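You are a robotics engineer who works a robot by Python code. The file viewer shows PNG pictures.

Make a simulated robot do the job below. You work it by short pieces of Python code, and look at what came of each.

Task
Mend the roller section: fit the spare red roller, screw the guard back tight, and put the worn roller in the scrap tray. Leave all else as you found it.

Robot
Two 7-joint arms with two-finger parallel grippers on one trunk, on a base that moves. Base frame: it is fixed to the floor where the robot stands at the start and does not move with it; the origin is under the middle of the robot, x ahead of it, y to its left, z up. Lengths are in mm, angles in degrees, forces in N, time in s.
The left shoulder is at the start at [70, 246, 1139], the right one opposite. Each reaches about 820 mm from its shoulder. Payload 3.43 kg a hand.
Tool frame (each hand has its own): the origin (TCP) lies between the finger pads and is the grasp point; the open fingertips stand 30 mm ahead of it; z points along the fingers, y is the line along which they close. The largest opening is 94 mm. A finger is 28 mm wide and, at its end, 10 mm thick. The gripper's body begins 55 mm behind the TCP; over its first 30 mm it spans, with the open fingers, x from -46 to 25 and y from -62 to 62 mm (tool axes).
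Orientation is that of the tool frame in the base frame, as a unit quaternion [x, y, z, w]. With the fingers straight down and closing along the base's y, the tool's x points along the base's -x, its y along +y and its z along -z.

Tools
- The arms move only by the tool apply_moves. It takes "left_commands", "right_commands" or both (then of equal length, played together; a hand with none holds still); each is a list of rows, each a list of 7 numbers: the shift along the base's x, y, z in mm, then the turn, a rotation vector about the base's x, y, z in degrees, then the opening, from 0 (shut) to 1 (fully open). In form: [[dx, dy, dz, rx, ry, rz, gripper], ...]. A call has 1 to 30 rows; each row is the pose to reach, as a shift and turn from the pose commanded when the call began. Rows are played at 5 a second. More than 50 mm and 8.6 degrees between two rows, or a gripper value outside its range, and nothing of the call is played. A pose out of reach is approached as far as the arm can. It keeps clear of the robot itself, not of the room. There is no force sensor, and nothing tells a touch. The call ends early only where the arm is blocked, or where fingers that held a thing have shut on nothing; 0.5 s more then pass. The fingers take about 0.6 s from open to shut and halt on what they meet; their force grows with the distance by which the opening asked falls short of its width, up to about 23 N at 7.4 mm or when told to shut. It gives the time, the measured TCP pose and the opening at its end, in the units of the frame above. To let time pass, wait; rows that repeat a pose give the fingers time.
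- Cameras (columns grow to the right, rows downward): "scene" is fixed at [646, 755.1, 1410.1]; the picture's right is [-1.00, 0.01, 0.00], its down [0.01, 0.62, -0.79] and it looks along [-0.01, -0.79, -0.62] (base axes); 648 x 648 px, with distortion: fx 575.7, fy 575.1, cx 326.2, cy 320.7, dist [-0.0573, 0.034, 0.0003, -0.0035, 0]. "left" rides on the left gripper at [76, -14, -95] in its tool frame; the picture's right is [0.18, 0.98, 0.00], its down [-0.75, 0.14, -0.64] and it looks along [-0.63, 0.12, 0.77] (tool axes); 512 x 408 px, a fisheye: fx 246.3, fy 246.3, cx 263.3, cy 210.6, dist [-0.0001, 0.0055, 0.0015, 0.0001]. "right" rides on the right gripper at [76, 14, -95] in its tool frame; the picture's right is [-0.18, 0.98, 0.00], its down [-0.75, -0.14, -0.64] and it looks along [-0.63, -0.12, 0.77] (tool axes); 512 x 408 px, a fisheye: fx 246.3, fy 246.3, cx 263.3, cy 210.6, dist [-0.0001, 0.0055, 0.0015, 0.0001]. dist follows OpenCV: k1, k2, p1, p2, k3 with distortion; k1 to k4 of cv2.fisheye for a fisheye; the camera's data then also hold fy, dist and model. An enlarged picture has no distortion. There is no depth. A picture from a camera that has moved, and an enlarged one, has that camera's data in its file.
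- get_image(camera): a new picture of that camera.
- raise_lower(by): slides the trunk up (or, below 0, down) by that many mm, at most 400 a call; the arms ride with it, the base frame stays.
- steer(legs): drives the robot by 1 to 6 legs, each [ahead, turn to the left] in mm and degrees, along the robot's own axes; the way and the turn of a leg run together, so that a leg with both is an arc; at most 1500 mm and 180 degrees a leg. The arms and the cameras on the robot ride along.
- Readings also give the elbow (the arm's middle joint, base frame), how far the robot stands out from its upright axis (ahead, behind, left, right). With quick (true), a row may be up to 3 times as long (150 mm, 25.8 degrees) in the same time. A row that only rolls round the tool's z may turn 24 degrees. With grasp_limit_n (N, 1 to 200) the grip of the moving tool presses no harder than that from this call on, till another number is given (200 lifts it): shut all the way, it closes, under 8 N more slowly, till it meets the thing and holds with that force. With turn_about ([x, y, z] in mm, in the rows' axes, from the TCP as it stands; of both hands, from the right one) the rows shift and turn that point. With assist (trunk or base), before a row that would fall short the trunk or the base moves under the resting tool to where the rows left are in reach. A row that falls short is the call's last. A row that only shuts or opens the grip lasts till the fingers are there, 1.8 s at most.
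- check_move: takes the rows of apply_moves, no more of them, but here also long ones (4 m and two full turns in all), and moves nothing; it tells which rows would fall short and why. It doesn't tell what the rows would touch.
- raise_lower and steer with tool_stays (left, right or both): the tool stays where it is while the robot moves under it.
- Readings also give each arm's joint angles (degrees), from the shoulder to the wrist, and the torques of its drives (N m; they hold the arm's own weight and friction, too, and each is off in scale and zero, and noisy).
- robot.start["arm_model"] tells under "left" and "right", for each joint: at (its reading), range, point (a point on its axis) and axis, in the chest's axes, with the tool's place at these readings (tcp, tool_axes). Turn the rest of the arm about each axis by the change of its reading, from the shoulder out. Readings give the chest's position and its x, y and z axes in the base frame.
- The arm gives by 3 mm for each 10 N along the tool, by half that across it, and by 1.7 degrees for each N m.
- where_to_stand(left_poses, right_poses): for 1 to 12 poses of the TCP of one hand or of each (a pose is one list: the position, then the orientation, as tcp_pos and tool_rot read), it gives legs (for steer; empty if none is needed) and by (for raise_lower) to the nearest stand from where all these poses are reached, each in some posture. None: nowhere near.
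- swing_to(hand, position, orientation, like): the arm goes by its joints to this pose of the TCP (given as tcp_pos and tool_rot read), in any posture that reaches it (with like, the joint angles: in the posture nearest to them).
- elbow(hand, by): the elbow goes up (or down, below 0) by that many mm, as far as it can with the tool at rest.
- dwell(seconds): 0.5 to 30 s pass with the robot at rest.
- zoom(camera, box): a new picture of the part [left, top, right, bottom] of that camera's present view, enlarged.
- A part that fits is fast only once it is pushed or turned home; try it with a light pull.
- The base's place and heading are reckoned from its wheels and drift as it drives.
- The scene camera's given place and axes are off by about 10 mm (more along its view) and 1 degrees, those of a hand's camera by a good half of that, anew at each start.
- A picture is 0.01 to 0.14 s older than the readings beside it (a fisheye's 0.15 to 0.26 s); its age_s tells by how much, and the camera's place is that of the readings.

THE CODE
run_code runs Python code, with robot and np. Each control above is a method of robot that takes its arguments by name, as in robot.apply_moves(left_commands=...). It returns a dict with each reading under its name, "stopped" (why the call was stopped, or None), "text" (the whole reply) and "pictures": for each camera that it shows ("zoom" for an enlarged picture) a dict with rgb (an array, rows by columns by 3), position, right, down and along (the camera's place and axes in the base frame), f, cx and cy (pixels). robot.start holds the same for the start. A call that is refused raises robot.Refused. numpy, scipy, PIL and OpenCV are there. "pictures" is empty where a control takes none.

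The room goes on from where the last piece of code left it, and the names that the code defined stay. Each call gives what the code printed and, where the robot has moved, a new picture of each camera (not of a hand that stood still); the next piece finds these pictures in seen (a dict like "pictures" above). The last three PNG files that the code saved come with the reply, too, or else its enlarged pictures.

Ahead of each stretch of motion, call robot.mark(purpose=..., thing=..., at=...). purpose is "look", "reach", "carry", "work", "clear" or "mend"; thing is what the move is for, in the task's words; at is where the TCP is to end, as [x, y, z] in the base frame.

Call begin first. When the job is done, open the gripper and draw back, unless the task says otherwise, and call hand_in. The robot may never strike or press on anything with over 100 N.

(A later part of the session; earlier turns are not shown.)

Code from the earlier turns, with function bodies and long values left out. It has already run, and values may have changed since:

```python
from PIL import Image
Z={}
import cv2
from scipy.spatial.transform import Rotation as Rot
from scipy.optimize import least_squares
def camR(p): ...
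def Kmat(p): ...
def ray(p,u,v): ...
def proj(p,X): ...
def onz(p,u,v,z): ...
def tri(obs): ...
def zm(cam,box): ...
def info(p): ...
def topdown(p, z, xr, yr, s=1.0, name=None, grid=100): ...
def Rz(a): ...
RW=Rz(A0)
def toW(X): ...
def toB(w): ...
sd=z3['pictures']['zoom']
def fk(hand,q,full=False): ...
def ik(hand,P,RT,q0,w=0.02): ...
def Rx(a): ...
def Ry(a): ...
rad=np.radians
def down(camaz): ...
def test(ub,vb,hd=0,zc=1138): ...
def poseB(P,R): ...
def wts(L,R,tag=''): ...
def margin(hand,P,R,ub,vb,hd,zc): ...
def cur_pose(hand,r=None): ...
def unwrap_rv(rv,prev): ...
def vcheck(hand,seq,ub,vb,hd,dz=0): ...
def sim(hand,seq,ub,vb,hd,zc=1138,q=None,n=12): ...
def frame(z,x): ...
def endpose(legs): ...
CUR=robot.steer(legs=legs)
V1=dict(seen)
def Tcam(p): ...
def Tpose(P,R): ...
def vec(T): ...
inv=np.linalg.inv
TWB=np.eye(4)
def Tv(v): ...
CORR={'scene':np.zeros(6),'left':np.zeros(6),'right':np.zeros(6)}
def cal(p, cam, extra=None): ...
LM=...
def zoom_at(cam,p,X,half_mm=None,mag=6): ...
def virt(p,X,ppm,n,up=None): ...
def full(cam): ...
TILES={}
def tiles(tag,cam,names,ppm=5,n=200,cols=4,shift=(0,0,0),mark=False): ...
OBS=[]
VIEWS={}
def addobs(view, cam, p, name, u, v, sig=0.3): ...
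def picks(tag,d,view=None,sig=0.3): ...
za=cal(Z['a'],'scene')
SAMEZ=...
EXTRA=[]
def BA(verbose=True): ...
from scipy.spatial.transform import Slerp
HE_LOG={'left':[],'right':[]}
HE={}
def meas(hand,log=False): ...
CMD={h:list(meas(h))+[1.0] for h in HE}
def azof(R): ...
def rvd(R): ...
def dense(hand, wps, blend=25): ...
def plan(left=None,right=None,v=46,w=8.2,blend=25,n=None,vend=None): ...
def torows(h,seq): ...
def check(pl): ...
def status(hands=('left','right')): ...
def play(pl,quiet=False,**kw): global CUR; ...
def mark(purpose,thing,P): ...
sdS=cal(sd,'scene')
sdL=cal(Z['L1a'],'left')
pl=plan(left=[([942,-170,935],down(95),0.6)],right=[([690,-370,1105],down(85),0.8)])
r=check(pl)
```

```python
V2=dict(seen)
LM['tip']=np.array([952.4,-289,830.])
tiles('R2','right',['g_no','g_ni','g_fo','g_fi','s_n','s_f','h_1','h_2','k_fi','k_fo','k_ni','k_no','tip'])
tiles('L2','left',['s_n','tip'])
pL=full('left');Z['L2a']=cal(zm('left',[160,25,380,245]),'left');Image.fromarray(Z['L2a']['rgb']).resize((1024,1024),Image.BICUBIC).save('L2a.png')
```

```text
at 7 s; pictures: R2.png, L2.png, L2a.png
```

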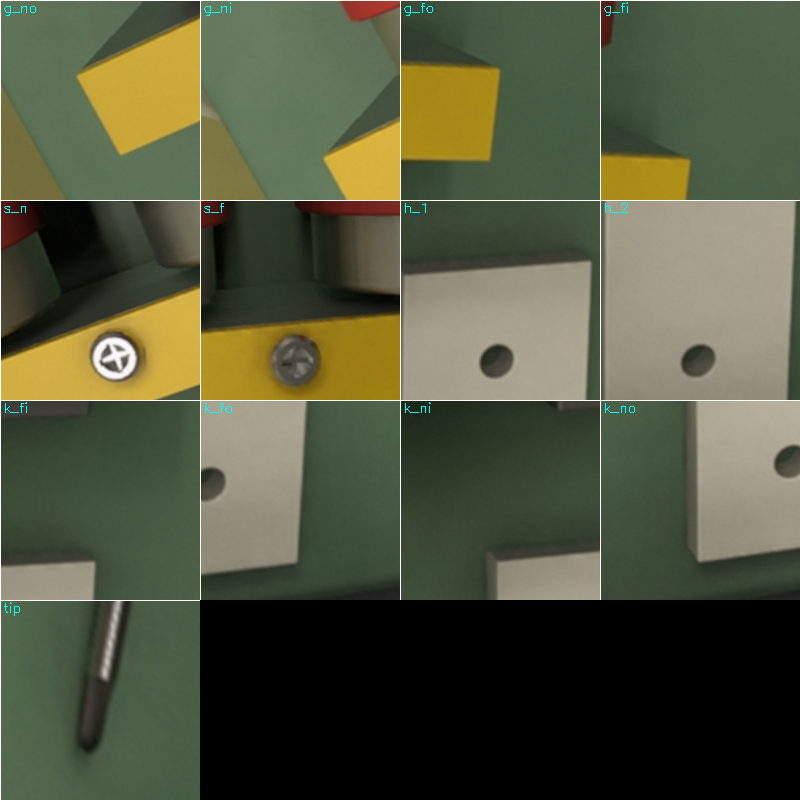

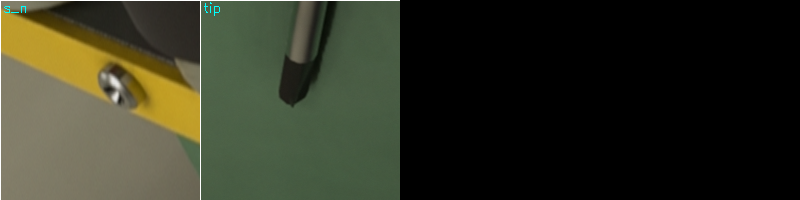

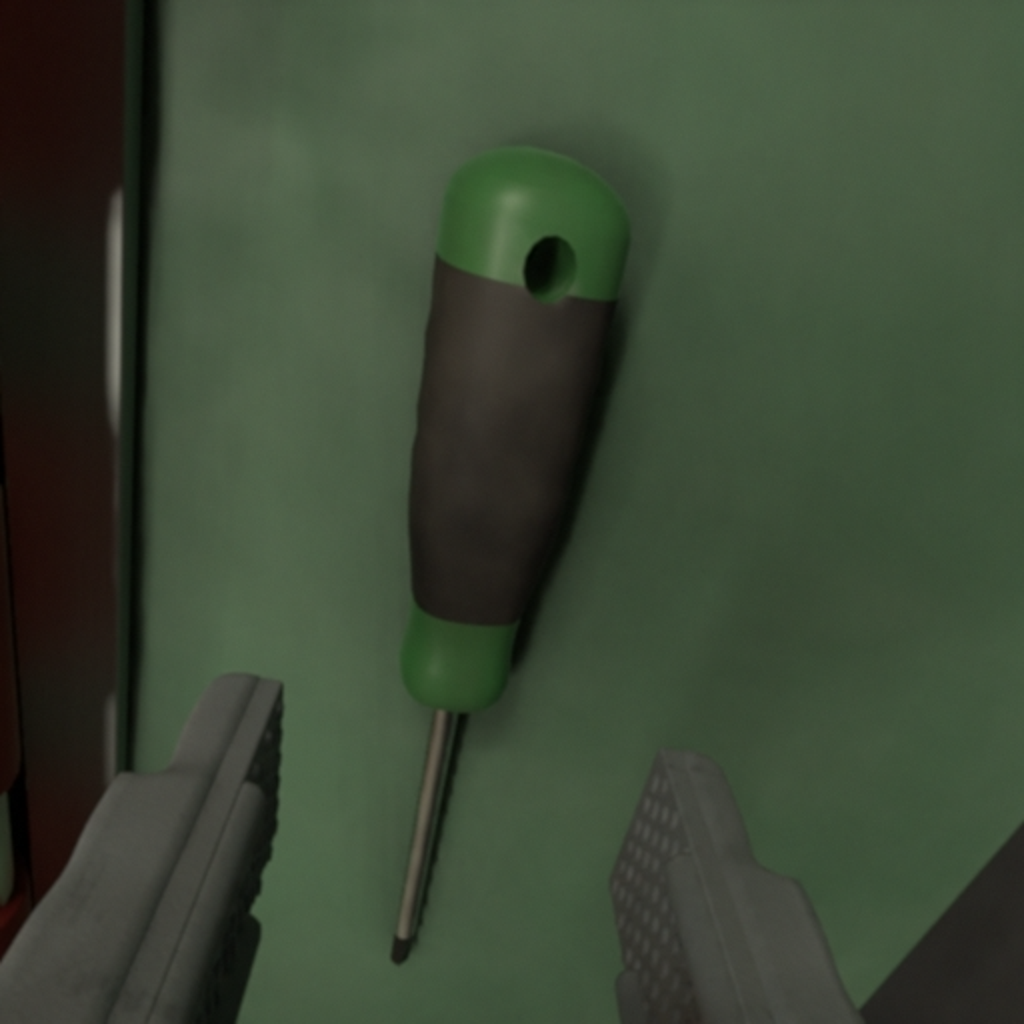

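```python
Z['S2g']=cal(zm('scene',[28,250,136,358]),'scene');Z['L2g']=cal(zm('left',[165,120,365,320]),'left');Z['R2g']=cal(zm('right',[165,120,365,320]),'right')
TOOL2={h:Tpose(*meas(h)) for h in HE}
```

```text
at 7 s; pictures: 114_zoom.png, 115_zoom.png, 116_zoom.png
```

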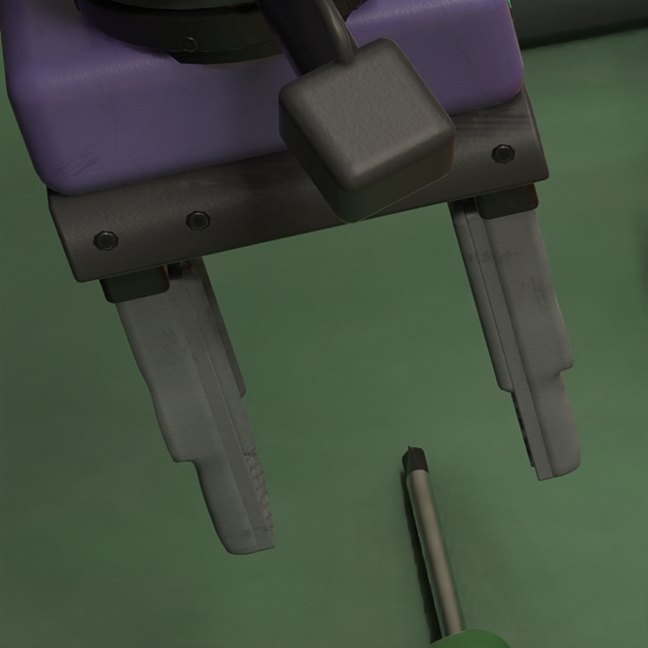

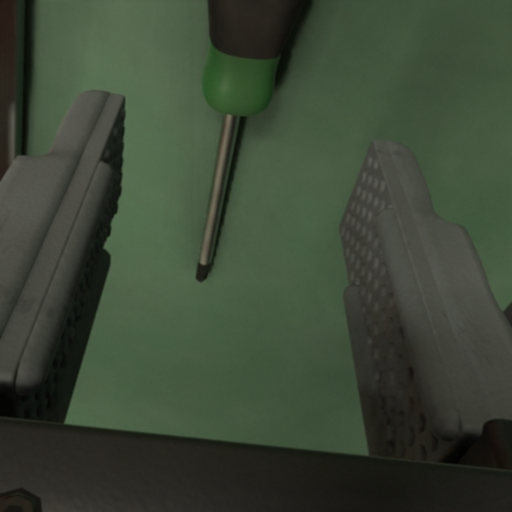

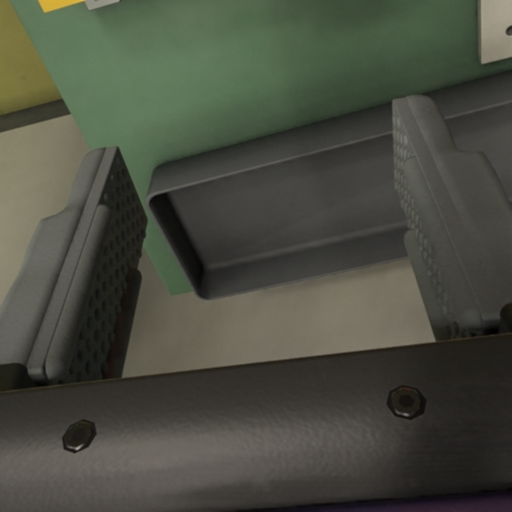

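```python
picks('R2',dict(g_no=(121,155),g_ni=(324,158),g_fo=(489,160),g_fi=(690,159),s_n=(115,358),s_f=(297,362),h_1=(497,361),h_2=(698,361),k_fi=(95,561),k_fo=(297,562),k_ni=(497,560),k_no=(699,562),tip=(88,753)),sig=0.4)
picks('L2',dict(s_n=(114,89),tip=(292,104)),sig=0.4)
addobs('S','scene',Z['S2g'],'tip',412,449,0.5);addobs('L1','left',sdL,'tip',102,310,0.6)
def pixtiles(tag,cam,pts,n=200):
    p=full(cam);T=[]
    for nm,(u,v) in pts.items():
        o,d=ray(p,u,v);X=o+d*80;T.append((nm,virt(zoom_at(cam,p,X),X,12,n)))
    TILES[tag]=dict(cam=cam,p=p,T=T,n=n,cols=4);return np.hstack([q['rgb'] for _,q in T])
a=pixtiles('Lg','left',dict(a=(96,305),b=(169,323),c=(359,337),d=(413,332)))
b=pixtiles('Rg','right',dict(a=(147,297),b=(192,297),c=(328,284),d=(385,273)))
Image.fromarray(np.vstack([a,b])).save('g.png')
BA()
```

```text
rms 0.16211456466175916 [(0.41, 'L2', 's_n'), (0.33, 'S', 'tip'), (0.33, 'S', 's_f'), (0.33, 'R1', 's_f'), (0.31, 'R2', 'g_ni')]
scene [-1.01  4.61 -3.12  0.1   0.76 -0.1 ] +- [2.9  4.35 3.64 0.17 0.16 0.12]
left [ 3.55 -2.35  5.09 -0.19 -0.16 -0.32] +- [1.49 2.72 3.25 0.25 0.23 0.16]
right [ -1.99  -0.33 -19.43  -0.61  -0.22   0.16] +- [0.88 2.58 3.19 0.11 0.16 0.14]
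b_f [853.76 -11.96 834.9 ] +- [1.13 1.   4.12]
b_n [582.65  -9.63 834.9 ] +- [1.26 1.3  4.12]
g_fi [ 866.14 -342.81  888.8 ] +- [0.82 0.79 3.99]
g_fo [ 866.12 -361.86  888.81] +- [0.84 0.81 3.99]
g_ni [ 565.11 -340.34  888.79] +- [0.62 0.63 3.99]
g_no [ 565.02 -359.55  888.81] +- [0.64 0.65 3.99]
h_1 [ 845.71 -433.25  830.05] +- [1.   0.9  4.07]
h_2 [ 845.38 -473.62  830.05] +- [1.03 0.99 4.07]
k_fi [ 865.79 -413.45  830.05] +- [1.02 0.9  4.07]
k_fo [ 865.28 -493.56  830.05] +- [1.11 1.07 4.07]
k_ni [ 825.87 -412.9   830.05] +- [0.92 0.84 4.07]
k_no [ 825.42 -493.39  830.05] +- [1.04 1.08 4.07]
r_fi [868.63 -41.28 884.94] +- [1.09 0.99 4.04]
r_fo [868.78 -27.31 884.94] +- [1.12 1.01 4.04]
r_ni [567.   -38.7  884.93] +- [0.93 0.98 4.04]
r_no [567.6  -24.77 884.93] +- [0.96 1.02 4.04]
s_f [ 788.15 -349.4   892.38] +- [0.69 0.67 4.01]
s_n [ 643.06 -348.22  892.34] +- [0.56 0.57 4.01]
tip [ 953.27 -293.39  828.45] +- [0.97 1.05 4.02]
at 7 s; pictures: g.png
```

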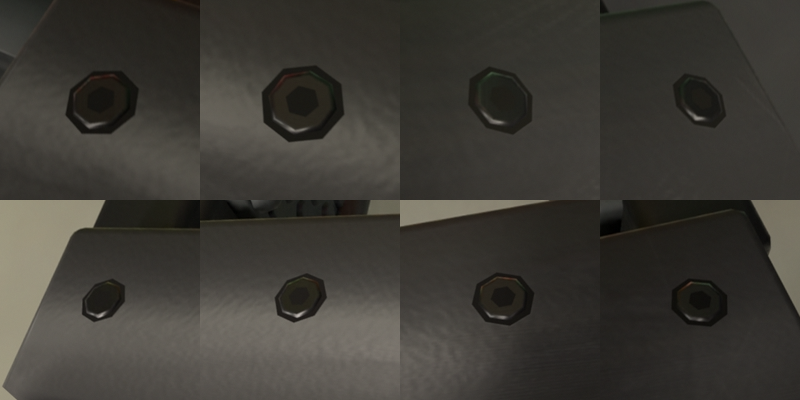

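```python
TOBS=[]  # (cam, T from tool to the given camera frame, point function, ray, sigma)
def addtool(cam,p,Ttool,fn,u,v,sig):
    src=p.get('src',p);o,d=ray(p,u,v);dc=camR(src)@d
    M=inv(HE[cam]) if Ttool is None else inv(TWB@Tcam(src['raw']))@Ttool
    TOBS.append((cam,M,fn,dc,sig))
LM['T1']=np.array([20.,50,-62]);LM['T2']=np.array([28.,13,0.3])  # T1: screw x,y_outer,z ; T2: y_inner, finger x, finger dy
scr={'a':lambda P:[P['T1'][0],-P['T1'][1],P['T1'][2]],'b':lambda P:[P['T1'][0],-P['T2'][0],P['T1'][2]],'c':lambda P:[P['T1'][0],P['T2'][0],P['T1'][2]],'d':lambda P:[P['T1'][0],P['T1'][1],P['T1'][2]]}
def fing(sg,w,sx=1): return lambda P:[sx*P['T2'][1],sg*(w/2+P['T2'][2]),29.5]
for i,(k,uv) in enumerate(zip('abcd',[(101,101),(102,101),(100,99),(99,100)])): addtool('left',TILES['Lg']['T'][i][1],None,scr[k],*uv,0.15)
for i,(k,uv) in enumerate(zip('abcd',[(103,99),(100,97),(103,97),(100,100)])): addtool('right',TILES['Rg']['T'][i][1],None,scr[k],*uv,0.15)
addtool('left',Z['L2g'],None,fing(-1,56.1),125,95,0.35);addtool('left',Z['L2g'],None,fing(1,56.1),371,141,0.35);addtool('left',Z['L2g'],None,fing(1,56.1,-1),339,228,0.6)
addtool('right',Z['R2g'],None,fing(-1,74.1),118,147,0.35);addtool('right',Z['R2g'],None,fing(1,74.1),392,100,0.35);addtool('right',Z['R2g'],None,fing(-1,74.1,-1),148,220,0.6)
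for k,uv in (('d',(106,241)),('c',(198,220.5)),('a',(504,154))): addtool('scene',Z['S2g'],TOOL2['left'],scr[k],*uv,0.5)
addtool('scene',Z['S2g'],TOOL2['left'],fing(1,56.1),275,547,0.6);addtool('scene',Z['S2g'],TOOL2['left'],fing(-1,56.1),539,480,0.6)
def BA(verbose=True):
    names=sorted({o[1] for o in OBS})+['T1','T2'];vs=[v for v in VIEWS if VIEWS[v]['cam']!='scene'];cams=['scene','left','right']
    x0=np.r_[np.concatenate([CORR[c] for c in cams]),np.concatenate([LM[n] for n in names]),np.zeros(6*len(vs))]
    def un(x):
        C={c:x[6*i:6*i+6] for i,c in enumerate(cams)};P={n:x[18+3*i:21+3*i] for i,n in enumerate(names)}
        k=18+3*len(names);E={v:x[k+6*i:k+6*i+6] for i,v in enumerate(vs)};return C,P,E
    def f(x,rep=False):
        C,P,E=un(x);r=[];Ts={v:inv(V['T']@Tv(C[V['cam']])@(Tv(E[v]) if v in E else np.eye(4))) for v,V in VIEWS.items()};errs=[]
        for v,n,d,s in OBS:
            c=Ts[v][:3,:3]@P[n]+Ts[v][:3,3];e=c-d*(c@d);r.append(e/s)
            if rep: errs.append((round(float(np.linalg.norm(e)),2),v,n))
        Ci={c:inv(Tv(C[c])) for c in cams}
        for i,(cam,M,fn,d,s) in enumerate(TOBS):
            c=(Ci[cam]@M@np.r_[fn(P),1])[:3];e=c-d*(c@d);r.append(e/s)
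            if rep: errs.append((round(float(np.linalg.norm(e)),2),cam,'tool%d'%i))
        if rep: return errs
        r.append(C['scene']/[15,15,25,1.2,1.2,1.2])
        for c in cams[1:]: r.append(C[c]/[5,5,15,0.6,0.6,0.6])
        for v in vs: r.append(E[v]/[0.4,0.4,0.4,0.08,0.08,0.08])
        for g in SAMEZ:
            z=np.array([P[n][2] for n in g if n in P]);r.append((z-z.mean())/0.1)
        for ex in EXTRA: r.append(np.atleast_1d(ex(C,P)))
        return np.concatenate(r)
    s=least_squares(f,x0,loss='soft_l1',f_scale=2);C,P,E=un(s.x)
    sd_=np.sqrt(np.diag(inv(s.jac.T@s.jac)));Cs,Ps,_=un(sd_)
    CORR.update(C);LM.update(P)
    for v in vs: VIEWS[v]['E']=E[v]
    e=sorted(f(s.x,True),reverse=True)
    print('rms',np.sqrt(np.mean([a[0]**2 for a in e])),e[:5])
    for c in cams: print(c,C[c],'+-',Cs[c])
    if verbose:
        for n in names: print(n,P[n],'+-',Ps[n])
        for v in vs: print(v,E[v])
BA()
```

```text
rms 0.1700939282997616 [(0.37, 'left', 'tool8'), (0.37, 'R1', 's_f'), (0.35, 'L2', 's_n'), (0.32, 'left', 'tool9'), (0.31, 'scene', 'tool18')]
scene [ 0.04  8.32  3.22  0.1   0.7  -0.16] +- [1.85 1.86 1.52 0.12 0.11 0.08]
left [ 2.68 -5.36  9.18  0.04 -0.09 -0.39] +- [0.2  0.37 0.75 0.13 0.11 0.09]
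right [ -2.3   -3.81 -14.37  -0.57  -0.13   0.14] +- [0.26 0.36 0.78 0.1  0.11 0.08]
b_f [852.64 -12.36 829.94] +- [0.51 0.66 1.05]
b_n [582.45 -10.49 829.94] +- [1.02 1.09 1.06]
g_fi [ 865.6  -342.4   883.51] +- [0.5  0.64 0.73]
g_fo [ 865.6  -361.39  883.52] +- [0.52 0.66 0.73]
g_ni [ 565.42 -340.36  883.5 ] +- [0.6  0.59 0.73]
g_no [ 565.37 -359.51  883.52] +- [0.61 0.6  0.74]
h_1 [ 845.3  -432.52  824.93] +- [0.72 0.79 0.97]
h_2 [ 844.99 -472.77  824.94] +- [0.69 0.87 0.96]
k_fi [ 865.3  -412.76  824.94] +- [0.74 0.77 0.97]
k_fo [ 864.89 -492.6   824.94] +- [0.77 0.93 0.97]
k_ni [ 825.51 -412.27  824.94] +- [0.67 0.74 0.97]
k_no [ 825.16 -492.48  824.93] +- [0.73 0.97 0.97]
r_fi [867.64 -41.65 879.81] +- [0.47 0.58 0.75]
r_fo [867.77 -27.71 879.81] +- [0.48 0.57 0.75]
r_ni [566.89 -39.49 879.8 ] +- [0.7  0.7  0.75]
r_no [567.47 -25.59 879.81] +- [0.72 0.71 0.76]
s_f [ 787.8  -349.06  887.11] +- [0.48 0.59 0.75]
s_n [ 643.15 -348.11  887.07] +- [0.52 0.55 0.75]
tip [ 952.43 -292.9   823.2 ] +- [0.5  0.82 0.87]
T1 [ 24.45  39.65 -64.61] +- [0.64 0.32 0.66]
T2 [21.76 13.73  0.87] +- [0.2  0.27 0.23]
R1 [-0.12  0.05 -0.14 -0.02 -0.01 -0.06]
L1 [ 0.07 -0.29  0.16  0.02  0.06  0.1 ]
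R2 [-0.05 -0.18  0.03  0.03 -0.04  0.02]
L2 [-0.06  0.14 -0.15 -0.02 -0.05 -0.07]
at 7 s; pictures: none, as the robot has not moved
```

```python
def rc(p): return cal(p['raw'],p['cam'])
def on_vertical(p,u,v,XY):
    o,d=ray(p,u,v);t=(np.array(XY[:2])-o[:2])@d[:2]/(d[:2]@d[:2]);return o+t*d
s1,s2=cal(Z['s1'],'scene'),cal(Z['s2'],'scene')
print('table',on_vertical(s2,186,479,LM['r_fo']),on_vertical(s1,517,427,LM['r_no']))
print('slot floor',on_vertical(s2,157,349,LM['r_fo']),on_vertical(s1,529,298,LM['r_no']))
sdS=cal(sd,'scene');sdL=cal(Z['L1a'],'left');sdL2=rc(Z['L2a'])
print('shaft root',tri([(sdL,279,308),(sdL2,447/2,708/2)]))
# unrolled side views along the guessed axis
def strip(p,A,B,ppm=4,pad=15,half=25):
    A,B=np.array(A,float),np.array(B,float);L=np.linalg.norm(B-A);a=(B-A)/L
    n=np.cross(a,A-p['position']);n/=np.linalg.norm(n)
    s=np.arange(-pad,L+pad,1/ppm);t=np.arange(-half,half,1/ppm);SS,TT=np.meshgrid(s,t)
    uv=proj(p,A+np.outer(SS.ravel(),a)+np.outer(TT.ravel(),n)).astype(np.float32)
    im=cv2.remap(np.ascontiguousarray(p['rgb']),uv[:,0].reshape(SS.shape),uv[:,1].reshape(SS.shape),cv2.INTER_CUBIC)
    return im,n
def showstrips(ps,A,B,name,ppm=4,pad=15,half=25,gain=1.0):
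    ims=[]
    for p in ps:
        im,n=strip(p,A,B,ppm,pad,half);im=np.clip(255*(im/255.)**(1/gain),0,255).astype(np.uint8);im[int(half*ppm),::6]=(255,0,255);im[0]=255;ims.append(im);print('down in strip =',n)
    Image.fromarray(np.vstack(ims)).save(name)
A=LM['tip'];B=np.array([934.5,-90,835])
showstrips([sdL2,sdL,sdS],A,B,'st.png',gain=1.4)
```

```text
table [867.61 -27.72 826.13] [567.25 -25.47 825.92]
slot floor [867.45 -27.72 856.71] [567.36 -25.54 856.94]
shaft root (array([ 943.11, -194.73,  832.07]), [1.44, 1.44])
down in strip = [-0.99 -0.08 -0.06]
down in strip = [-0.93 -0.06 -0.37]
down in strip = [-1.   -0.09 -0.05]
at 7 s; pictures: st.png
```

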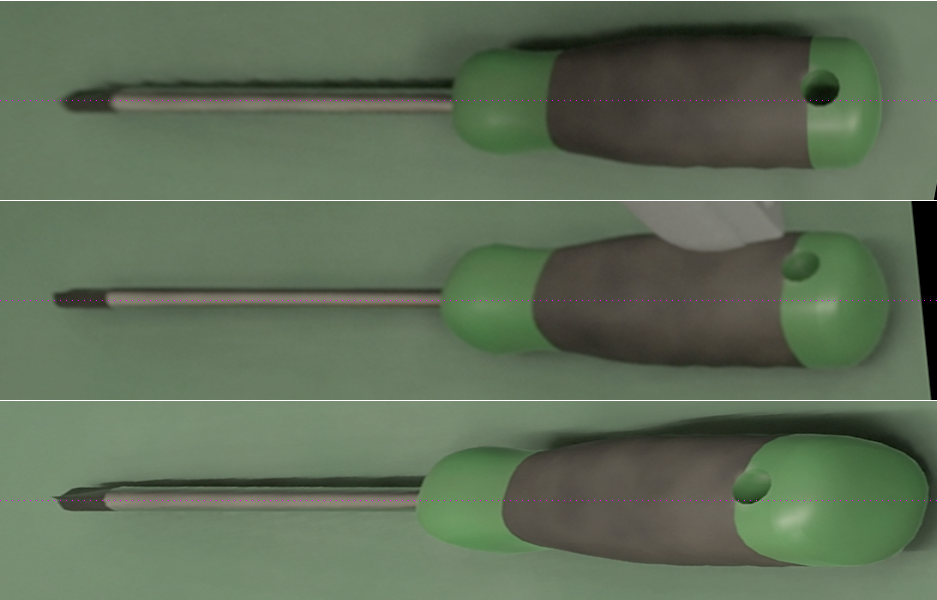

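```python
for p,t_,b_ in ((s1,(434,559),(432,590)),(s1,(558,529),(556,560)),(s2,(230,594),(238,626)),(s2,(378,556),(383,589))):
    X=onz(p,*t_,826);print(X,on_vertical(p,*b_,X))
def strip_pt(p,A,B,x,y,ppm=4,pad=15,half=25):
    A,B=np.array(A,float),np.array(B,float);a=(B-A)/np.linalg.norm(B-A);n=np.cross(a,A-p['position']);n/=np.linalg.norm(n)
    return (p,*proj(p,A+a*(x/ppm-pad)+n*((y%(2*half*ppm))/ppm-half)))
print('hole',tri([strip_pt(sdL2,A,B,820,87),strip_pt(sdL,A,B,800,266),strip_pt(sdS,A,B,752,486)]))
t3=cal(Z['t3'],'scene');pR2=cal(V2['right'],'right');R2g=rc(Z['R2g'])
print('table corner',tri([(t3,606,218),(R2g,171,294)]))
print('tray rim',tri([(t3,608,254),(R2g,148,197)]))
print('block side',on_vertical(cal(Z['R1a'],'right'),261,176,LM['k_ni']))
```

```text
[594.48  -0.13 826.  ] [594.38  -0.08 818.39]
[571.13   0.34 826.  ] [570.93   0.45 818.41]
[864.45  -1.58 826.  ] [864.35  -1.58 818.18]
[841.12  -1.53 826.  ] [841.34  -1.54 818.05]
hole (array([ 938.13, -103.23,  849.39]), [0.44, 0.53, 0.36])
table corner (array([ 514.86, -668.47,  816.07]), [0.34, 0.34])
tray rim (array([ 559.28, -515.9 ,  860.48]), [1.36, 1.36])
block side [ 825.73 -411.88  817.66]
at 7 s; pictures: none, as the robot has not moved
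```

```python
SD_A,SD_B=LM['tip'].copy(),np.array([934.3,-90,835.2])
PICK=np.array([942.4,-178.3,851.5]);RPICK=down(95.1)
mark('reach','screwdriver',PICK)
pl=plan(left=[([942.4,-178.3,885],RPICK,0.56),(PICK,None,0.5)],right=[([710,-360,1115],down(50),0.7)],vend=8)
print(len(pl['left']));play(pl)
pl={'left':[(PICK,RPICK,0.0)]};play(pl)
```

```text
5
NOTE None ["left joints allow a turn about the tool's z of: [170.0, -220.0]", "right joints allow a turn about the tool's z of: [210.0, -140.0]"]
left at [ 941.63 -177.16  853.46] az 94.9 err [-0.77  1.14  1.96] [-0.21 -0.24 -0.17] w 46.8 
   q [106.6, 4.0, 38.6, 62.4, -27.3, -68.5, -20.9] tq [19.89, 0.64, 5.2, -4.77, -0.15, 0.21, -0.22] elbow [ 719.   19. 1196.]
right at [ 709.38 -361.94 1115.73] az 49.9 err [-0.62 -1.94  0.73] [-0.14  0.2  -0.12] w 64.8 
   q [153.4, 34.6, 50.3, 114.7, 109.0, 93.3, -29.4] tq [11.2, -0.86, 5.23, -5.29, 0.04, -0.08, -0.03] elbow [ 476. -594. 1356.]
t 8.7 chest z 1137.8 stopped None
NOTE None ["left joints allow a turn about the tool's z of: [170.0, -220.0]"]
left at [ 941.61 -177.15  853.35] az 94.9 err [-0.79  1.15  1.85] [-0.21 -0.23 -0.17] w 26.9 
   q [106.5, 4.0, 38.6, 62.4, -27.3, -68.5, -20.9] tq [19.62, 0.51, 5.21, -5.12, -0.12, 0.13, -0.23] elbow [ 719.   19. 1196.]
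t 9.3 chest z 1137.8 stopped None
at 9 s; pictures: scene, right, left
```

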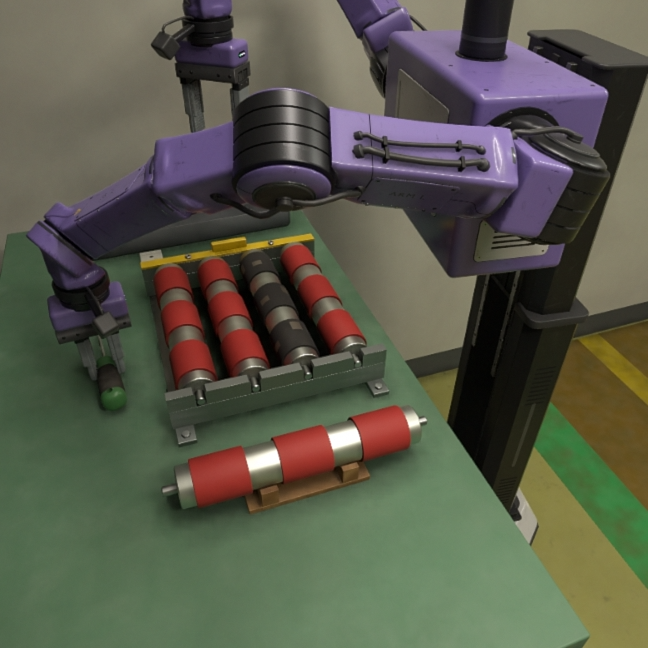

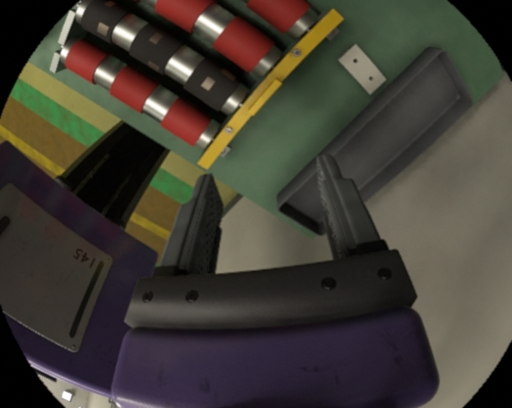

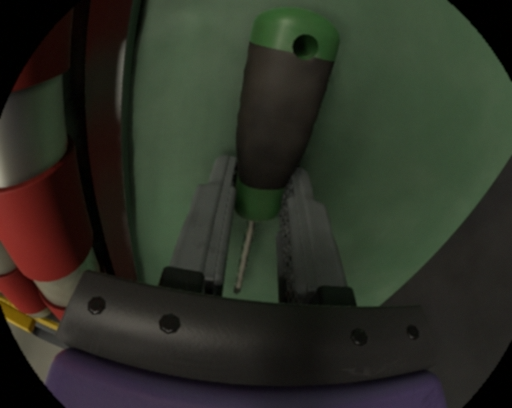

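```python
PICK_MEAS=Tpose(*meas('left'));V3=dict(seen)
tiles('R3','right',['g_no','g_ni','g_fo','g_fi','s_n','s_f','h_1','h_2','k_fi','k_no','r_no','r_ni'])
def handposes(az,tilt,PL):
    zl=[np.cos(rad(az))*np.cos(rad(tilt)),np.sin(rad(az))*np.cos(rad(tilt)),-np.sin(rad(tilt))]
    RL=frame(zl,[0,0,1]);T=Tpose(PL,RL)@inv(PICK_MEAS)
    A=(T@np.r_[SD_A,1])[:3];B=(T@np.r_[SD_B,1])[:3];a=(B-A)/np.linalg.norm(B-A)
    return RL,A,a,frame(-a,RL[:,1])
PL=np.array([815,-175,1040.]);RL,A,a,RR=handposes(-15,10,PL)
print(A,a,azof(RR))
Rmid=Rot.from_rotvec(rad(rvd(RL@RPICK.T)*0.08)).as_matrix()@RPICK
Lw=[([938,-178,925],Rmid,0),(PL,RL,0)]
Rw=[([730,-330,1150],down(-25),0.65),(A+a*265+np.array([0,-25,0]),RR,0.6)]
pl=plan(left=Lw,right=Rw);check(pl)
Tsd=inv(PICK_MEAS)
print('tip path',[np.round((Tpose(P,R)@Tsd@np.r_[SD_A,1])[:3]) for P,R,g in pl['left']][::2])
pl2={'left':pl['left']+[pl['left'][-1]]*3,'right':pl['right']+[(A+a*s,RR,0.55) for s in (230,200,173)]};check(pl2)
ub,vb,_=toW(CUR['chest position'])
sim('left',[('up',*Lw[0][:2]),('h',PL,RL)],ub,vb,-7.85,q=CUR['left_joint angles']);sim('right',[('a',*Rw[0][:2]),('b',*Rw[1][:2]),('c',A+a*173,RR)],ub,vb,-7.85,q=CUR['right_joint angles']);
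```

```text
[ 824.45 -178.28  920.32] [ 0.11 -0.03  0.99] -104.9819076184163
19 rows: every row is in reach
tip path [array([ 949., -293.,  838.]), array([ 927., -290.,  885.]), array([ 903., -282.,  886.]), array([ 880., -271.,  886.]), array([ 860., -257.,  886.]), array([ 845., -241.,  888.]), array([ 835., -224.,  891.]), array([ 828., -208.,  898.]), array([ 825., -192.,  907.]), array([ 824., -178.,  920.])]
22 rows: every row is in reach
left up [118.   4.  39.  71. -30. -72. -20.] err 0.0 min|j6| 69 turn 10 elbow [ 701.   21. 1254.] wrist [ 919. -192. 1113.]
left h [ 158.  -13.   32.  139. -128.  -79.   14.] err 0.0 min|j6| 56 turn 118 elbow [ 550.  -42. 1387.] wrist [ 634. -127. 1073.]
right a [159.  23.  47. 106. 120.  93.  39.] err 0.0 min|j6| 93 turn 75 elbow [ 473. -541. 1386.] wrist [ 730. -330. 1340.]
right b [139. -15.  36.  47. 130. 120.  93.] err 0.0 min|j6| 94 turn 80 elbow [ 577. -368. 1331.] wrist [ 874. -215. 1372.]
right c [137. -15.  39.  60. 137.  99. 108.] err 0.0 min|j6| 99 turn 0 elbow [ 584. -369. 1324.] wrist [ 864. -188. 1281.]
at 9 s; pictures: scene, R3.png
```

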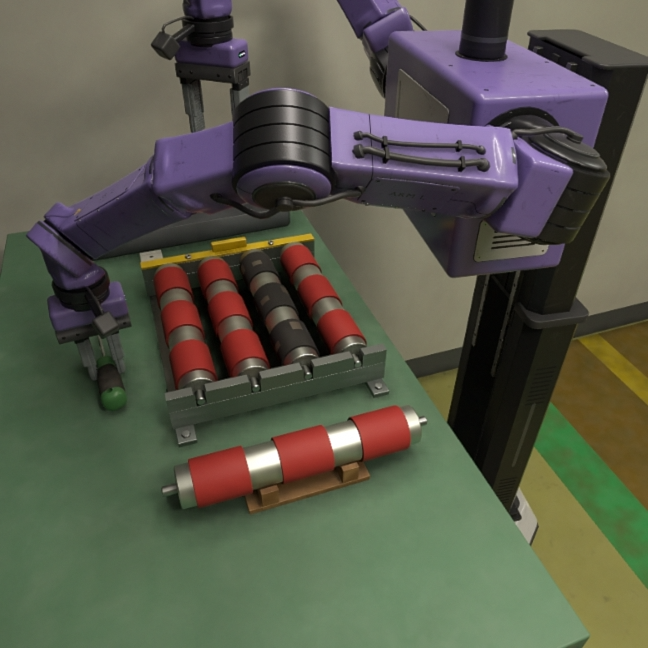

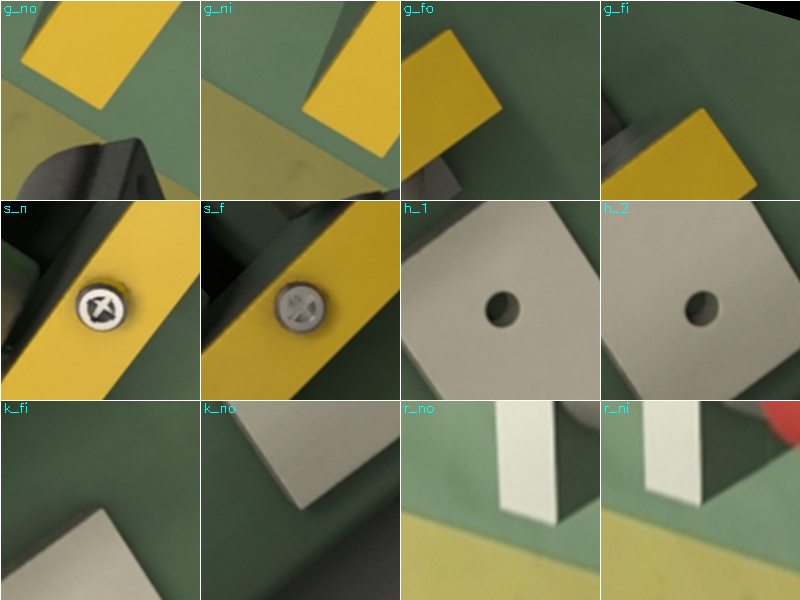

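```python
picks('R3',dict(g_no=(101,109),g_ni=(302,109),g_fo=(502,108),g_fi=(703,108),s_n=(101,309),s_f=(301,309),h_1=(502,309),h_2=(702,308),k_fi=(102,509),k_no=(302,510),r_no=(501,509),r_ni=(701,506)),sig=0.4)
BA(False)
PL=np.array([825,-185,1040.]);RL,A,a,RR=handposes(-15,8,PL)
Rmid=Rot.from_rotvec(rad(rvd(RL@RPICK.T)*0.16)).as_matrix()@RPICK
Lw=[([942,-178,885],RPICK,0),([930,-180,985],Rmid,0),(PL,RL,0)]
Rw=[([745,-320,1150],down(-30),0.65),(A+a*245,RR,0.6)]
pl=plan(left=Lw,right=Rw,blend=40);r=check(pl)
tp=np.array([(Tpose(P,R)@Tsd@np.r_[SD_A,1])[:3] for P,R,g in pl['left']]);print(tp[tp[:,0]<900][:,2].min(),tp[:4,2])
def play(pl,quiet=False,**kw):
    global CUR
    N=len(next(iter(pl.values())));k=-(-N//30);cuts=np.linspace(0,N,k+1).round().astype(int)
    for a,b in zip(cuts[:-1],cuts[1:]):
        CUR=robot.apply_moves(**{h+'_commands':torows(h,s[a:b]) for h,s in pl.items()},**kw)
        for h,s in pl.items(): CMD[h]=list(s[b-1])
        extra=[l for l in CUR['text'].split('\n') if not l.startswith(('t:','left_','right_','trunk travel','robot x','stands out','chest ')) and 'joints allow' not in l]
        if CUR['stopped'] or extra:
            print('NOTE',CUR['stopped'],extra)
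            if CUR['stopped'] or 'short' in CUR['text']: status(list(pl));return False
    if not quiet: status(list(pl))
    return True
if 'short' not in r['text'] and tp[tp[:,0]<900][:,2].min()>908:
    mark('carry','screwdriver, to the right hand',PL);play(pl);HAND_LW=Lw
```

```text
rms 0.18546274173382798 [(0.48, 'scene', 'tool18'), (0.4, 'R1', 's_f'), (0.39, 'right', 'tool13'), (0.38, 'left', 'tool8'), (0.35, 'R1', 'g_ni')]
scene [ 1.18  7.9   1.98  0.08  0.65 -0.17] +- [1.66 1.63 1.39 0.1  0.1  0.08]
left [ 2.69 -5.39  8.68  0.02 -0.06 -0.41] +- [0.2  0.37 0.7  0.13 0.1  0.09]
right [ -2.39  -3.84 -14.91  -0.58  -0.11   0.13] +- [0.25 0.35 0.71 0.09 0.1  0.08]
19 rows: left hand would fall short: row 11 (row 11: the arm would meet the other arm; short by 5.0 mm and 4.0 degrees; another posture of the arm reaches the last pose; with assist the robot looks for a place from which the rows are in reach)
right hand would fall short: row 11 (row 11: the arm would meet the other arm; short by 12.0 mm and 6.0 degrees; another posture of the arm reaches the last pose; with assist the robot looks for a place from which the rows are in reach)
910.1383773964135 [840.63 869.86 897.05 923.29]
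at 9 s; pictures: scene
```

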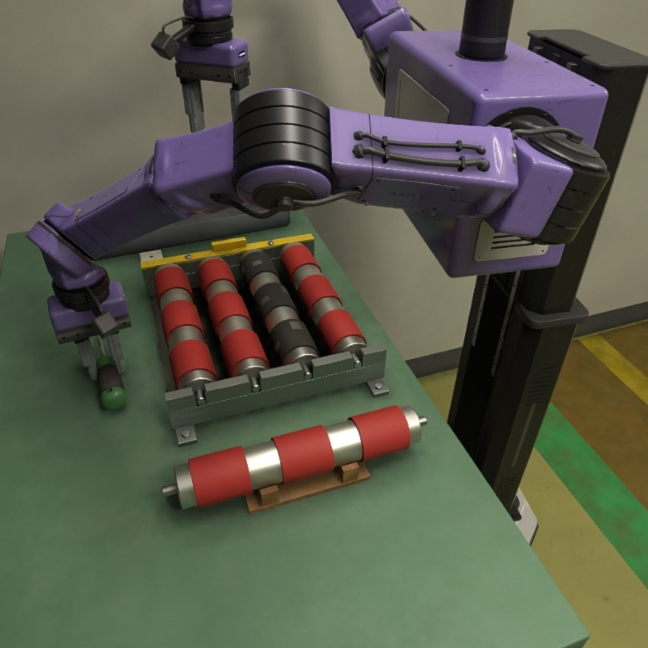

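```python
Rw=[([805,-385,1160],down(-62),0.65),(A+a*245,RR,0.6)]
Lw=[([942,-178,885],RPICK,0),([930,-172,992],Rmid,0),(PL,RL,0)]
pl=plan(left=Lw,right=Rw,blend=40);r=check(pl)
tp=np.array([(Tpose(P,R)@Tsd@np.r_[SD_A,1])[:3] for P,R,g in pl['left']]);print(tp[tp[:,0]<900][:,2].min(),tp[:4,2])
if 'short' not in r['text'] and tp[tp[:,0]<900][:,2].min()>908:
    mark('carry','screwdriver, to the right hand',PL);play(pl);HAND_LW=Lw
```

```text
20 rows: every row is in reach
912.4061750364432 [839.22 868.29 895.97 924.43]
NOTE stopped in row 5 (left hand): the held thing left the tool; the commanded pose is now the measured one ['stopped in row 5 (left hand): the held thing left the tool; the commanded pose is now the measured one']
left at [ 925.84 -170.73  979.85] az 82.2 err [100.84  14.27 -60.15] [-50.88  60.36  74.53] w 0.0 
   q [128.3, 4.9, 38.8, 80.6, -33.8, -72.3, -19.9] tq [17.87, 1.53, 5.17, -5.9, -0.25, 0.01, -0.17] elbow [ 678.   30. 1301.]
right at [ 740.92 -366.92 1131.08] az 14.3 err [-115.91 -173.36  -33.94] [  4.17  -3.49 119.21] w 64.8 
   q [154.6, 29.9, 46.4, 107.0, 112.6, 94.0, -0.8] tq [11.78, -0.77, 4.15, -5.98, 0.04, 0.05, 0.07] elbow [ 481. -576. 1366.]
t 10.9 chest z 1139.1 stopped stopped in row 5 (left hand): the held thing left the tool; the commanded pose is now the measured one
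at 11 s; pictures: scene, right, left
```

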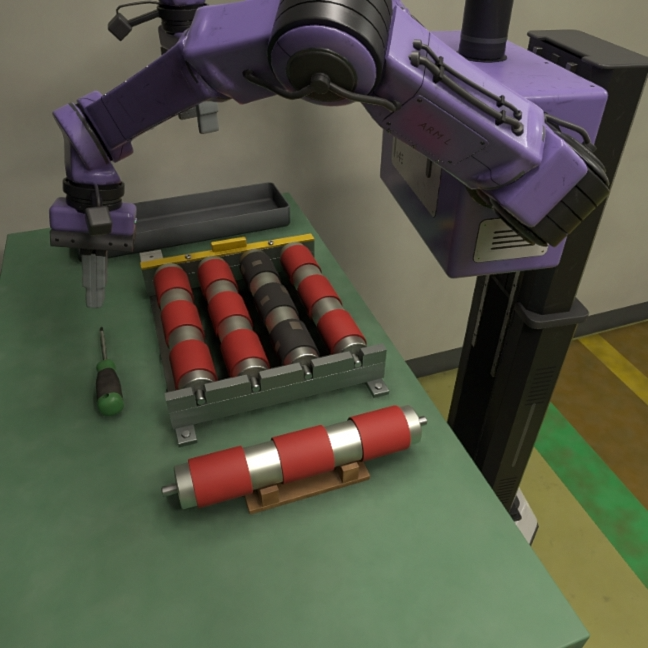

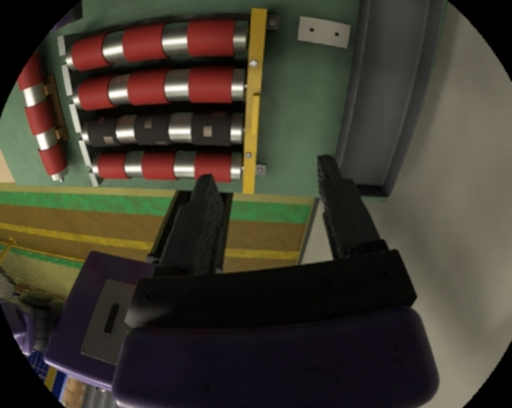

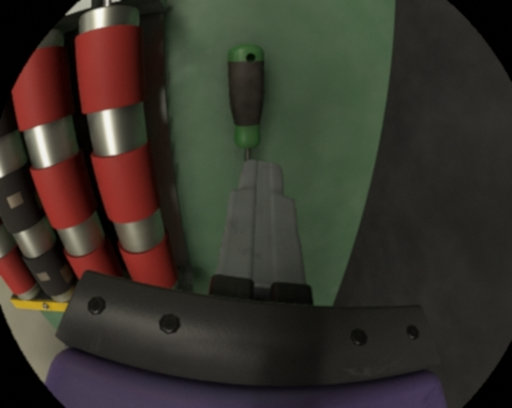

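```python
for h in CMD:
    P,R=meas(h);CMD[h]=[P,R,CMD[h][2] if h=='left' else 0.69]
p3=cal(V3['left'],'left')
print('pred tip',proj(p3,SD_A),'hole',proj(p3,[938.1,-103.2,849.4]))
pL=full('left');pS=full('scene')
zL=cal(zm('left',[175,35,315,175]),'left');zS=cal(zm('scene',[55,315,165,425]),'scene')
showstrips([p3,zL,zS],SD_A,SD_B,'st.png',gain=1.4,pad=25,half=30)
tiles('R4','right',['g_no','g_ni','g_fo','g_fi','s_n','s_f','h_1','h_2','r_fo','r_fi','r_no','r_ni'])
tiles('L4','left',['g_no','g_ni','s_n','r_fi'])
```

```text
pred tip [236.54 291.06] hole [305.32  50.94]
down in strip = [-0.99 -0.08 -0.11]
down in strip = [-0.99 -0.08 -0.12]
down in strip = [-1.   -0.09 -0.05]
at 11 s; pictures: st.png, R4.png, L4.png
```

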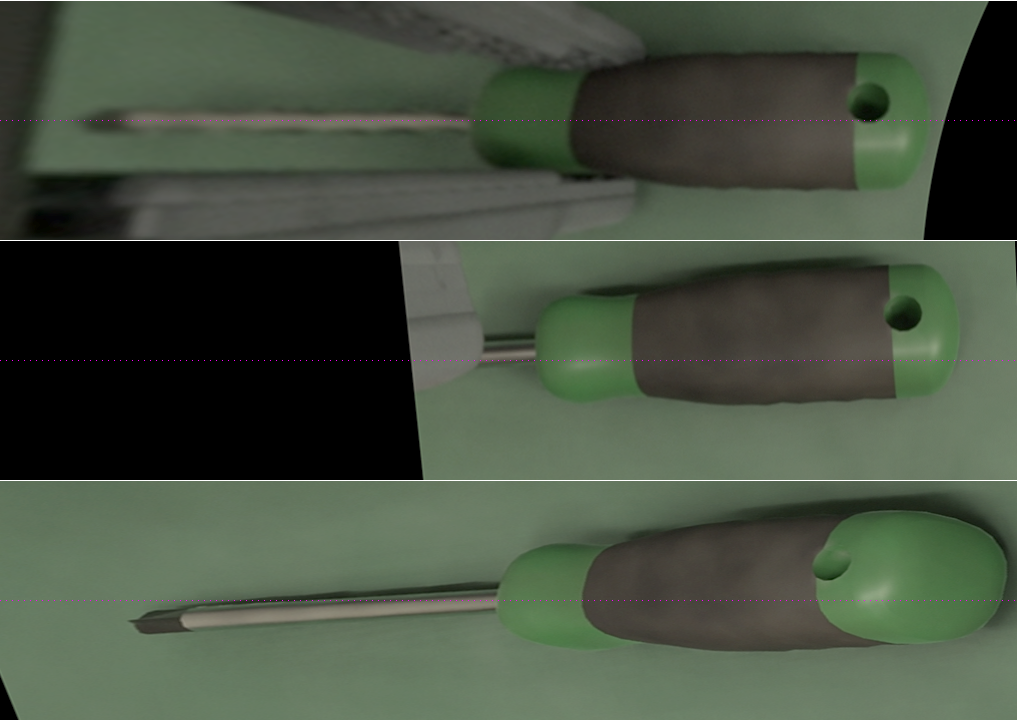

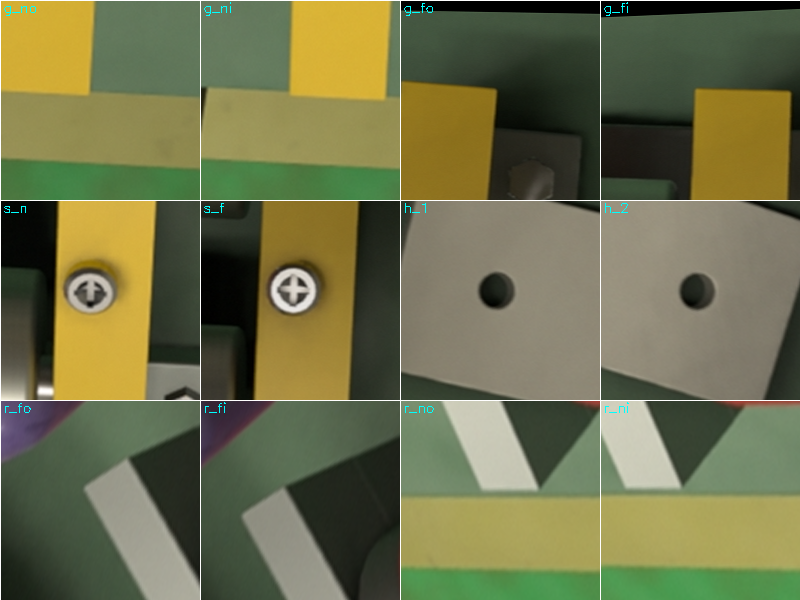

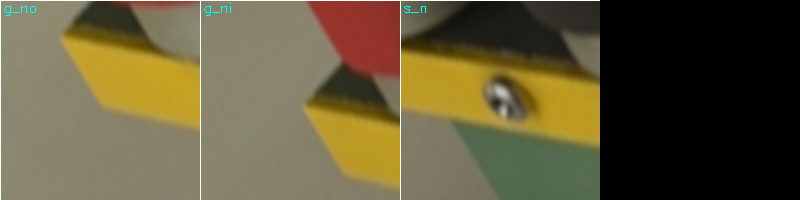

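```python
picks('R4',dict(g_no=(89,95),g_ni=(290,96),g_fo=(497,90),g_fi=(695,89),s_n=(90,292),s_f=(293,289),h_1=(497,290),h_2=(697,291),r_fo=(84,487),r_fi=(285,488),r_no=(482,489),r_ni=(682,487)),sig=0.4)
picks('L4',dict(g_no=(103,106),g_ni=(305,106),s_n=(502,101)),sig=0.5)
BA()
zL,zS=rc(zL),rc(zS)
sp=lambda p,x,y:strip_pt(p,SD_A,SD_B,x,y,4,25,30)
print('hole',tri([sp(zL,902,313),sp(zS,832,562)]))
print('tip',onz(*sp(zS,133,624),823.2),'collar',onz(*sp(zL,585,348),830),'rear',onz(*sp(zL,915,331),834.5),onz(*sp(zL,958,329),835))
```

```text
rms 0.21279287601047192 [(0.58, 'R4', 'g_ni'), (0.47, 'R1', 'g_ni'), (0.44, 'L4', 's_n'), (0.41, 'R3', 'r_no'), (0.41, 'L4', 'g_ni')]
scene [ 0.97  8.7   3.29  0.14  0.63 -0.19] +- [1.57 1.43 1.33 0.09 0.09 0.08]
left [ 2.73 -5.44  9.23  0.01 -0.11 -0.4 ] +- [0.17 0.34 0.65 0.11 0.09 0.08]
right [ -2.56  -3.9  -14.24  -0.59   0.     0.07] +- [0.24 0.32 0.66 0.08 0.09 0.08]
b_f [852.62 -12.46 829.87] +- [0.49 0.62 1.02]
b_n [582.29 -10.88 829.87] +- [0.94 1.07 1.03]
g_fi [ 865.98 -342.59  883.68] +- [0.38 0.49 0.63]
g_fo [ 865.96 -361.61  883.69] +- [0.39 0.5  0.63]
g_ni [ 565.61 -341.    883.68] +- [0.51 0.47 0.64]
g_no [ 565.57 -360.    883.71] +- [0.52 0.48 0.64]
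h_1 [ 845.86 -432.81  825.12] +- [0.51 0.58 0.8 ]
h_2 [ 845.57 -472.98  825.13] +- [0.53 0.63 0.8 ]
k_fi [ 865.78 -413.01  825.12] +- [0.54 0.59 0.8 ]
k_fo [ 865.46 -492.85  825.13] +- [0.63 0.73 0.8 ]
k_ni [ 825.92 -412.5   825.13] +- [0.55 0.6  0.8 ]
k_no [ 825.71 -492.89  825.12] +- [0.58 0.71 0.8 ]
r_fi [867.65 -41.71 879.79] +- [0.43 0.5  0.65]
r_fo [867.82 -27.76 879.79] +- [0.44 0.5  0.65]
r_ni [566.9  -39.77 879.78] +- [0.6  0.57 0.65]
r_no [567.16 -25.97 879.81] +- [0.61 0.58 0.65]
s_f [ 788.04 -349.25  887.27] +- [0.35 0.44 0.65]
s_n [ 643.33 -348.38  887.22] +- [0.42 0.43 0.64]
tip [ 952.65 -292.88  823.41] +- [0.43 0.71 0.81]
T1 [ 24.6   39.55 -64.58] +- [0.58 0.31 0.61]
T2 [21.7  13.74  0.84] +- [0.19 0.27 0.21]
R1 [-0.32  0.17 -0.28 -0.04 -0.09 -0.05]
L1 [ 0.08 -0.3   0.11  0.02  0.08  0.06]
R2 [-0.03 -0.01 -0.1   0.   -0.05  0.06]
L2 [ 0.01  0.2  -0.14 -0.03 -0.03 -0.08]
R3 [-0.12 -0.9  -0.11  0.14 -0.03  0.03]
R4 [ 0.23  0.22  0.91 -0.07  0.19 -0.09]
L4 [-0.05 -0.08 -0.08  0.   -0.03  0.04]
hole (array([943.59, -93.43, 849.75]), [0.43, 0.43])
tip [ 945.76 -285.47  823.2 ] collar [ 944.73 -172.28  830.  ] rear [941.73 -89.6  834.5 ] [941.29 -78.78 835.  ]
at 11 s; pictures: none, as the robot has not moved
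```

```python
SD0=(SD_A.copy(),SD_B.copy())
SD_A=np.array([947.3,-283.3,823.2]);SD_B=np.array([940.6,-80,835.2])
PICK=np.array([943.0,-140.5,847.8]);RPICK=down(92.1)
mark('mend','screwdriver',PICK)
pl=plan(left=[([943,-140.5,900],RPICK,0.56),(PICK,None,0.56)],vend=6)
print(len(pl['left']),[(np.round(P),round(g,2)) for P,R,g in pl['left']]);play(pl)
zS=zm('scene',[55,315,165,425]);zL=zm('left',[165,60,365,260])
```

```text
6 [(array([ 930., -164.,  961.]), 0.13), (array([ 937., -152.,  930.]), 0.35), (array([ 942., -142.,  897.]), 0.56), (array([ 943., -140.,  870.]), 0.56), (array([ 943., -140.,  856.]), 0.56), (array([ 943., -140.,  848.]), 0.56)]
left at [ 940.37 -141.13  849.76] az 92.1 err [-2.63 -0.63  1.96] [-0.13  0.02  0.  ] w 52.3 
   q [108.5, 9.4, 37.5, 68.1, -29.7, -66.2, -25.4] tq [16.65, 0.52, 4.53, -4.22, -0.22, 0.12, -0.32] elbow [ 718.   47. 1206.]
t 12.6 chest z 1139.0 stopped None
at 13 s; pictures: scene, left, 184_zoom.png, 185_zoom.png
```

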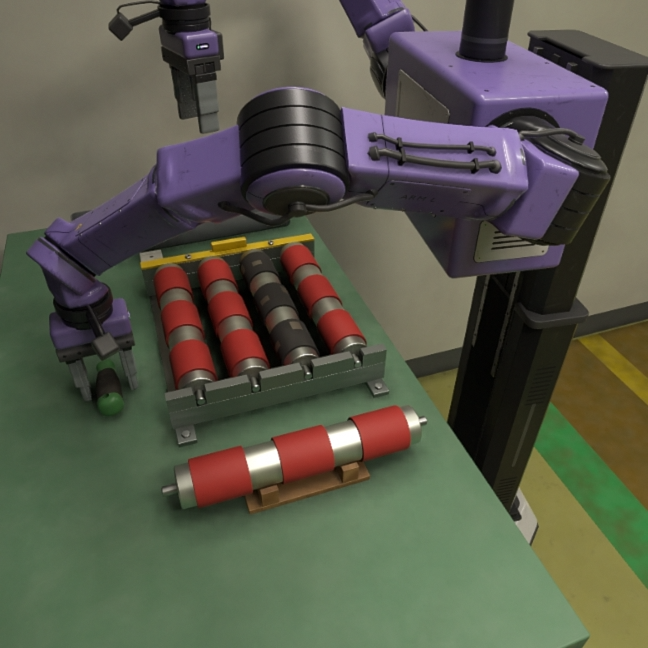

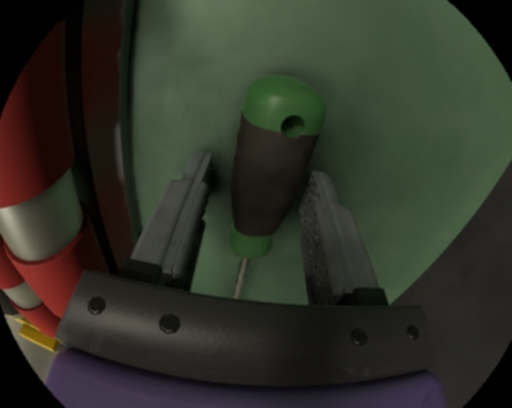

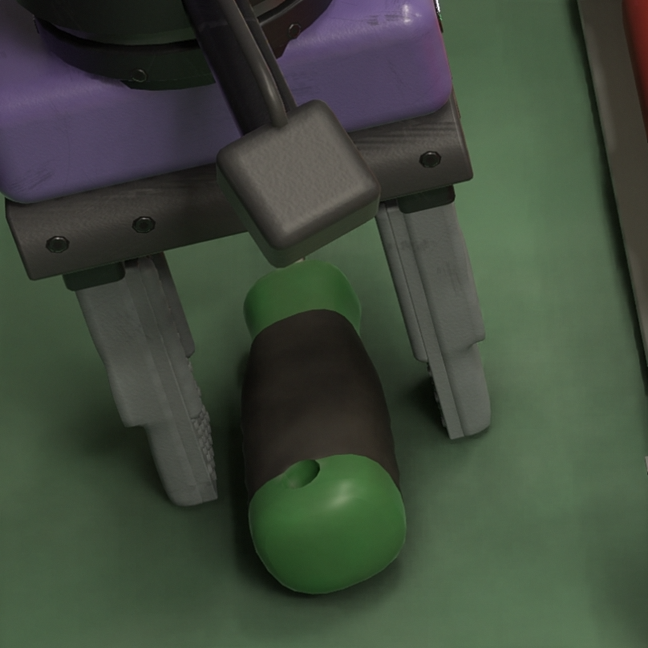

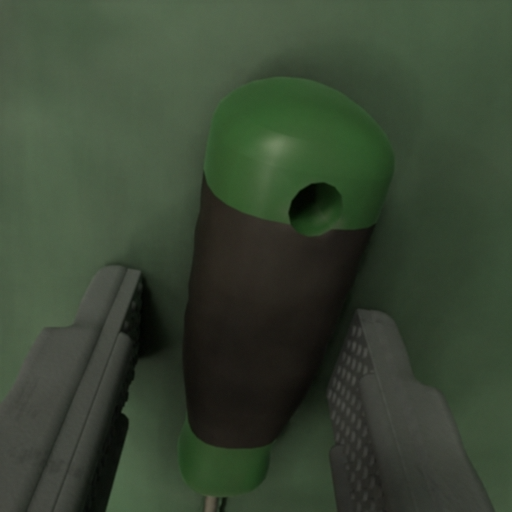

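```python
zSc=cal(zS,'scene');Tt=Tpose(*meas('left'))
for fn in (scr['d'],scr['c'],scr['a'],fing(1,52.3),fing(-1,52.3)): print(proj(zSc,(Tt@np.r_[fn(LM),1])[:3]))
print('hole',tri([(zSc,302,474),(cal(zL,'left'),316,209)]))
PICK=PICK+[2,0,-1]
play({'left':[(PICK,RPICK,0.42),(PICK,RPICK,0.0)]})
PICK_MEAS=Tpose(*meas('left'))
play({'left':[(PICK+[0,0,d],RPICK,0.0) for d in (4,12,25,40)]})
zS=zm('scene',[45,295,165,415]);zL=zm('left',[165,60,365,260])
```

```text
[ 55.25 237.55]
[141.69 217.93]
[429.1  152.71]
[216.94 491.17]
[449.32 432.69]
hole (array([943.23, -94.89, 848.48]), [0.34, 0.34])
left at [ 942.7  -139.85  849.95] az 92.2 err [-2.3   0.65  3.15] [ 0.05 -0.04  0.08] w 32.6 
   q [108.2, 9.1, 37.6, 67.3, -29.4, -66.6, -25.5] tq [16.54, -0.21, 4.61, -4.45, -0.27, 0.66, -0.2] elbow [ 723.   47. 1205.]
t 13.6 chest z 1137.4 stopped None
left at [ 942.79 -139.27  888.37] az 92.1 err [-2.21  1.23  1.57] [0.16 0.07 0.02] w 32.6 
   q [112.9, 10.1, 38.0, 69.5, -26.8, -70.0, -24.7] tq [20.07, 0.81, 5.71, -5.38, -0.05, 0.1, -0.2] elbow [ 715.   51. 1230.]
t 15.0 chest z 1138.3 stopped None
at 15 s; pictures: scene, left, 193_zoom.png, 194_zoom.png
```

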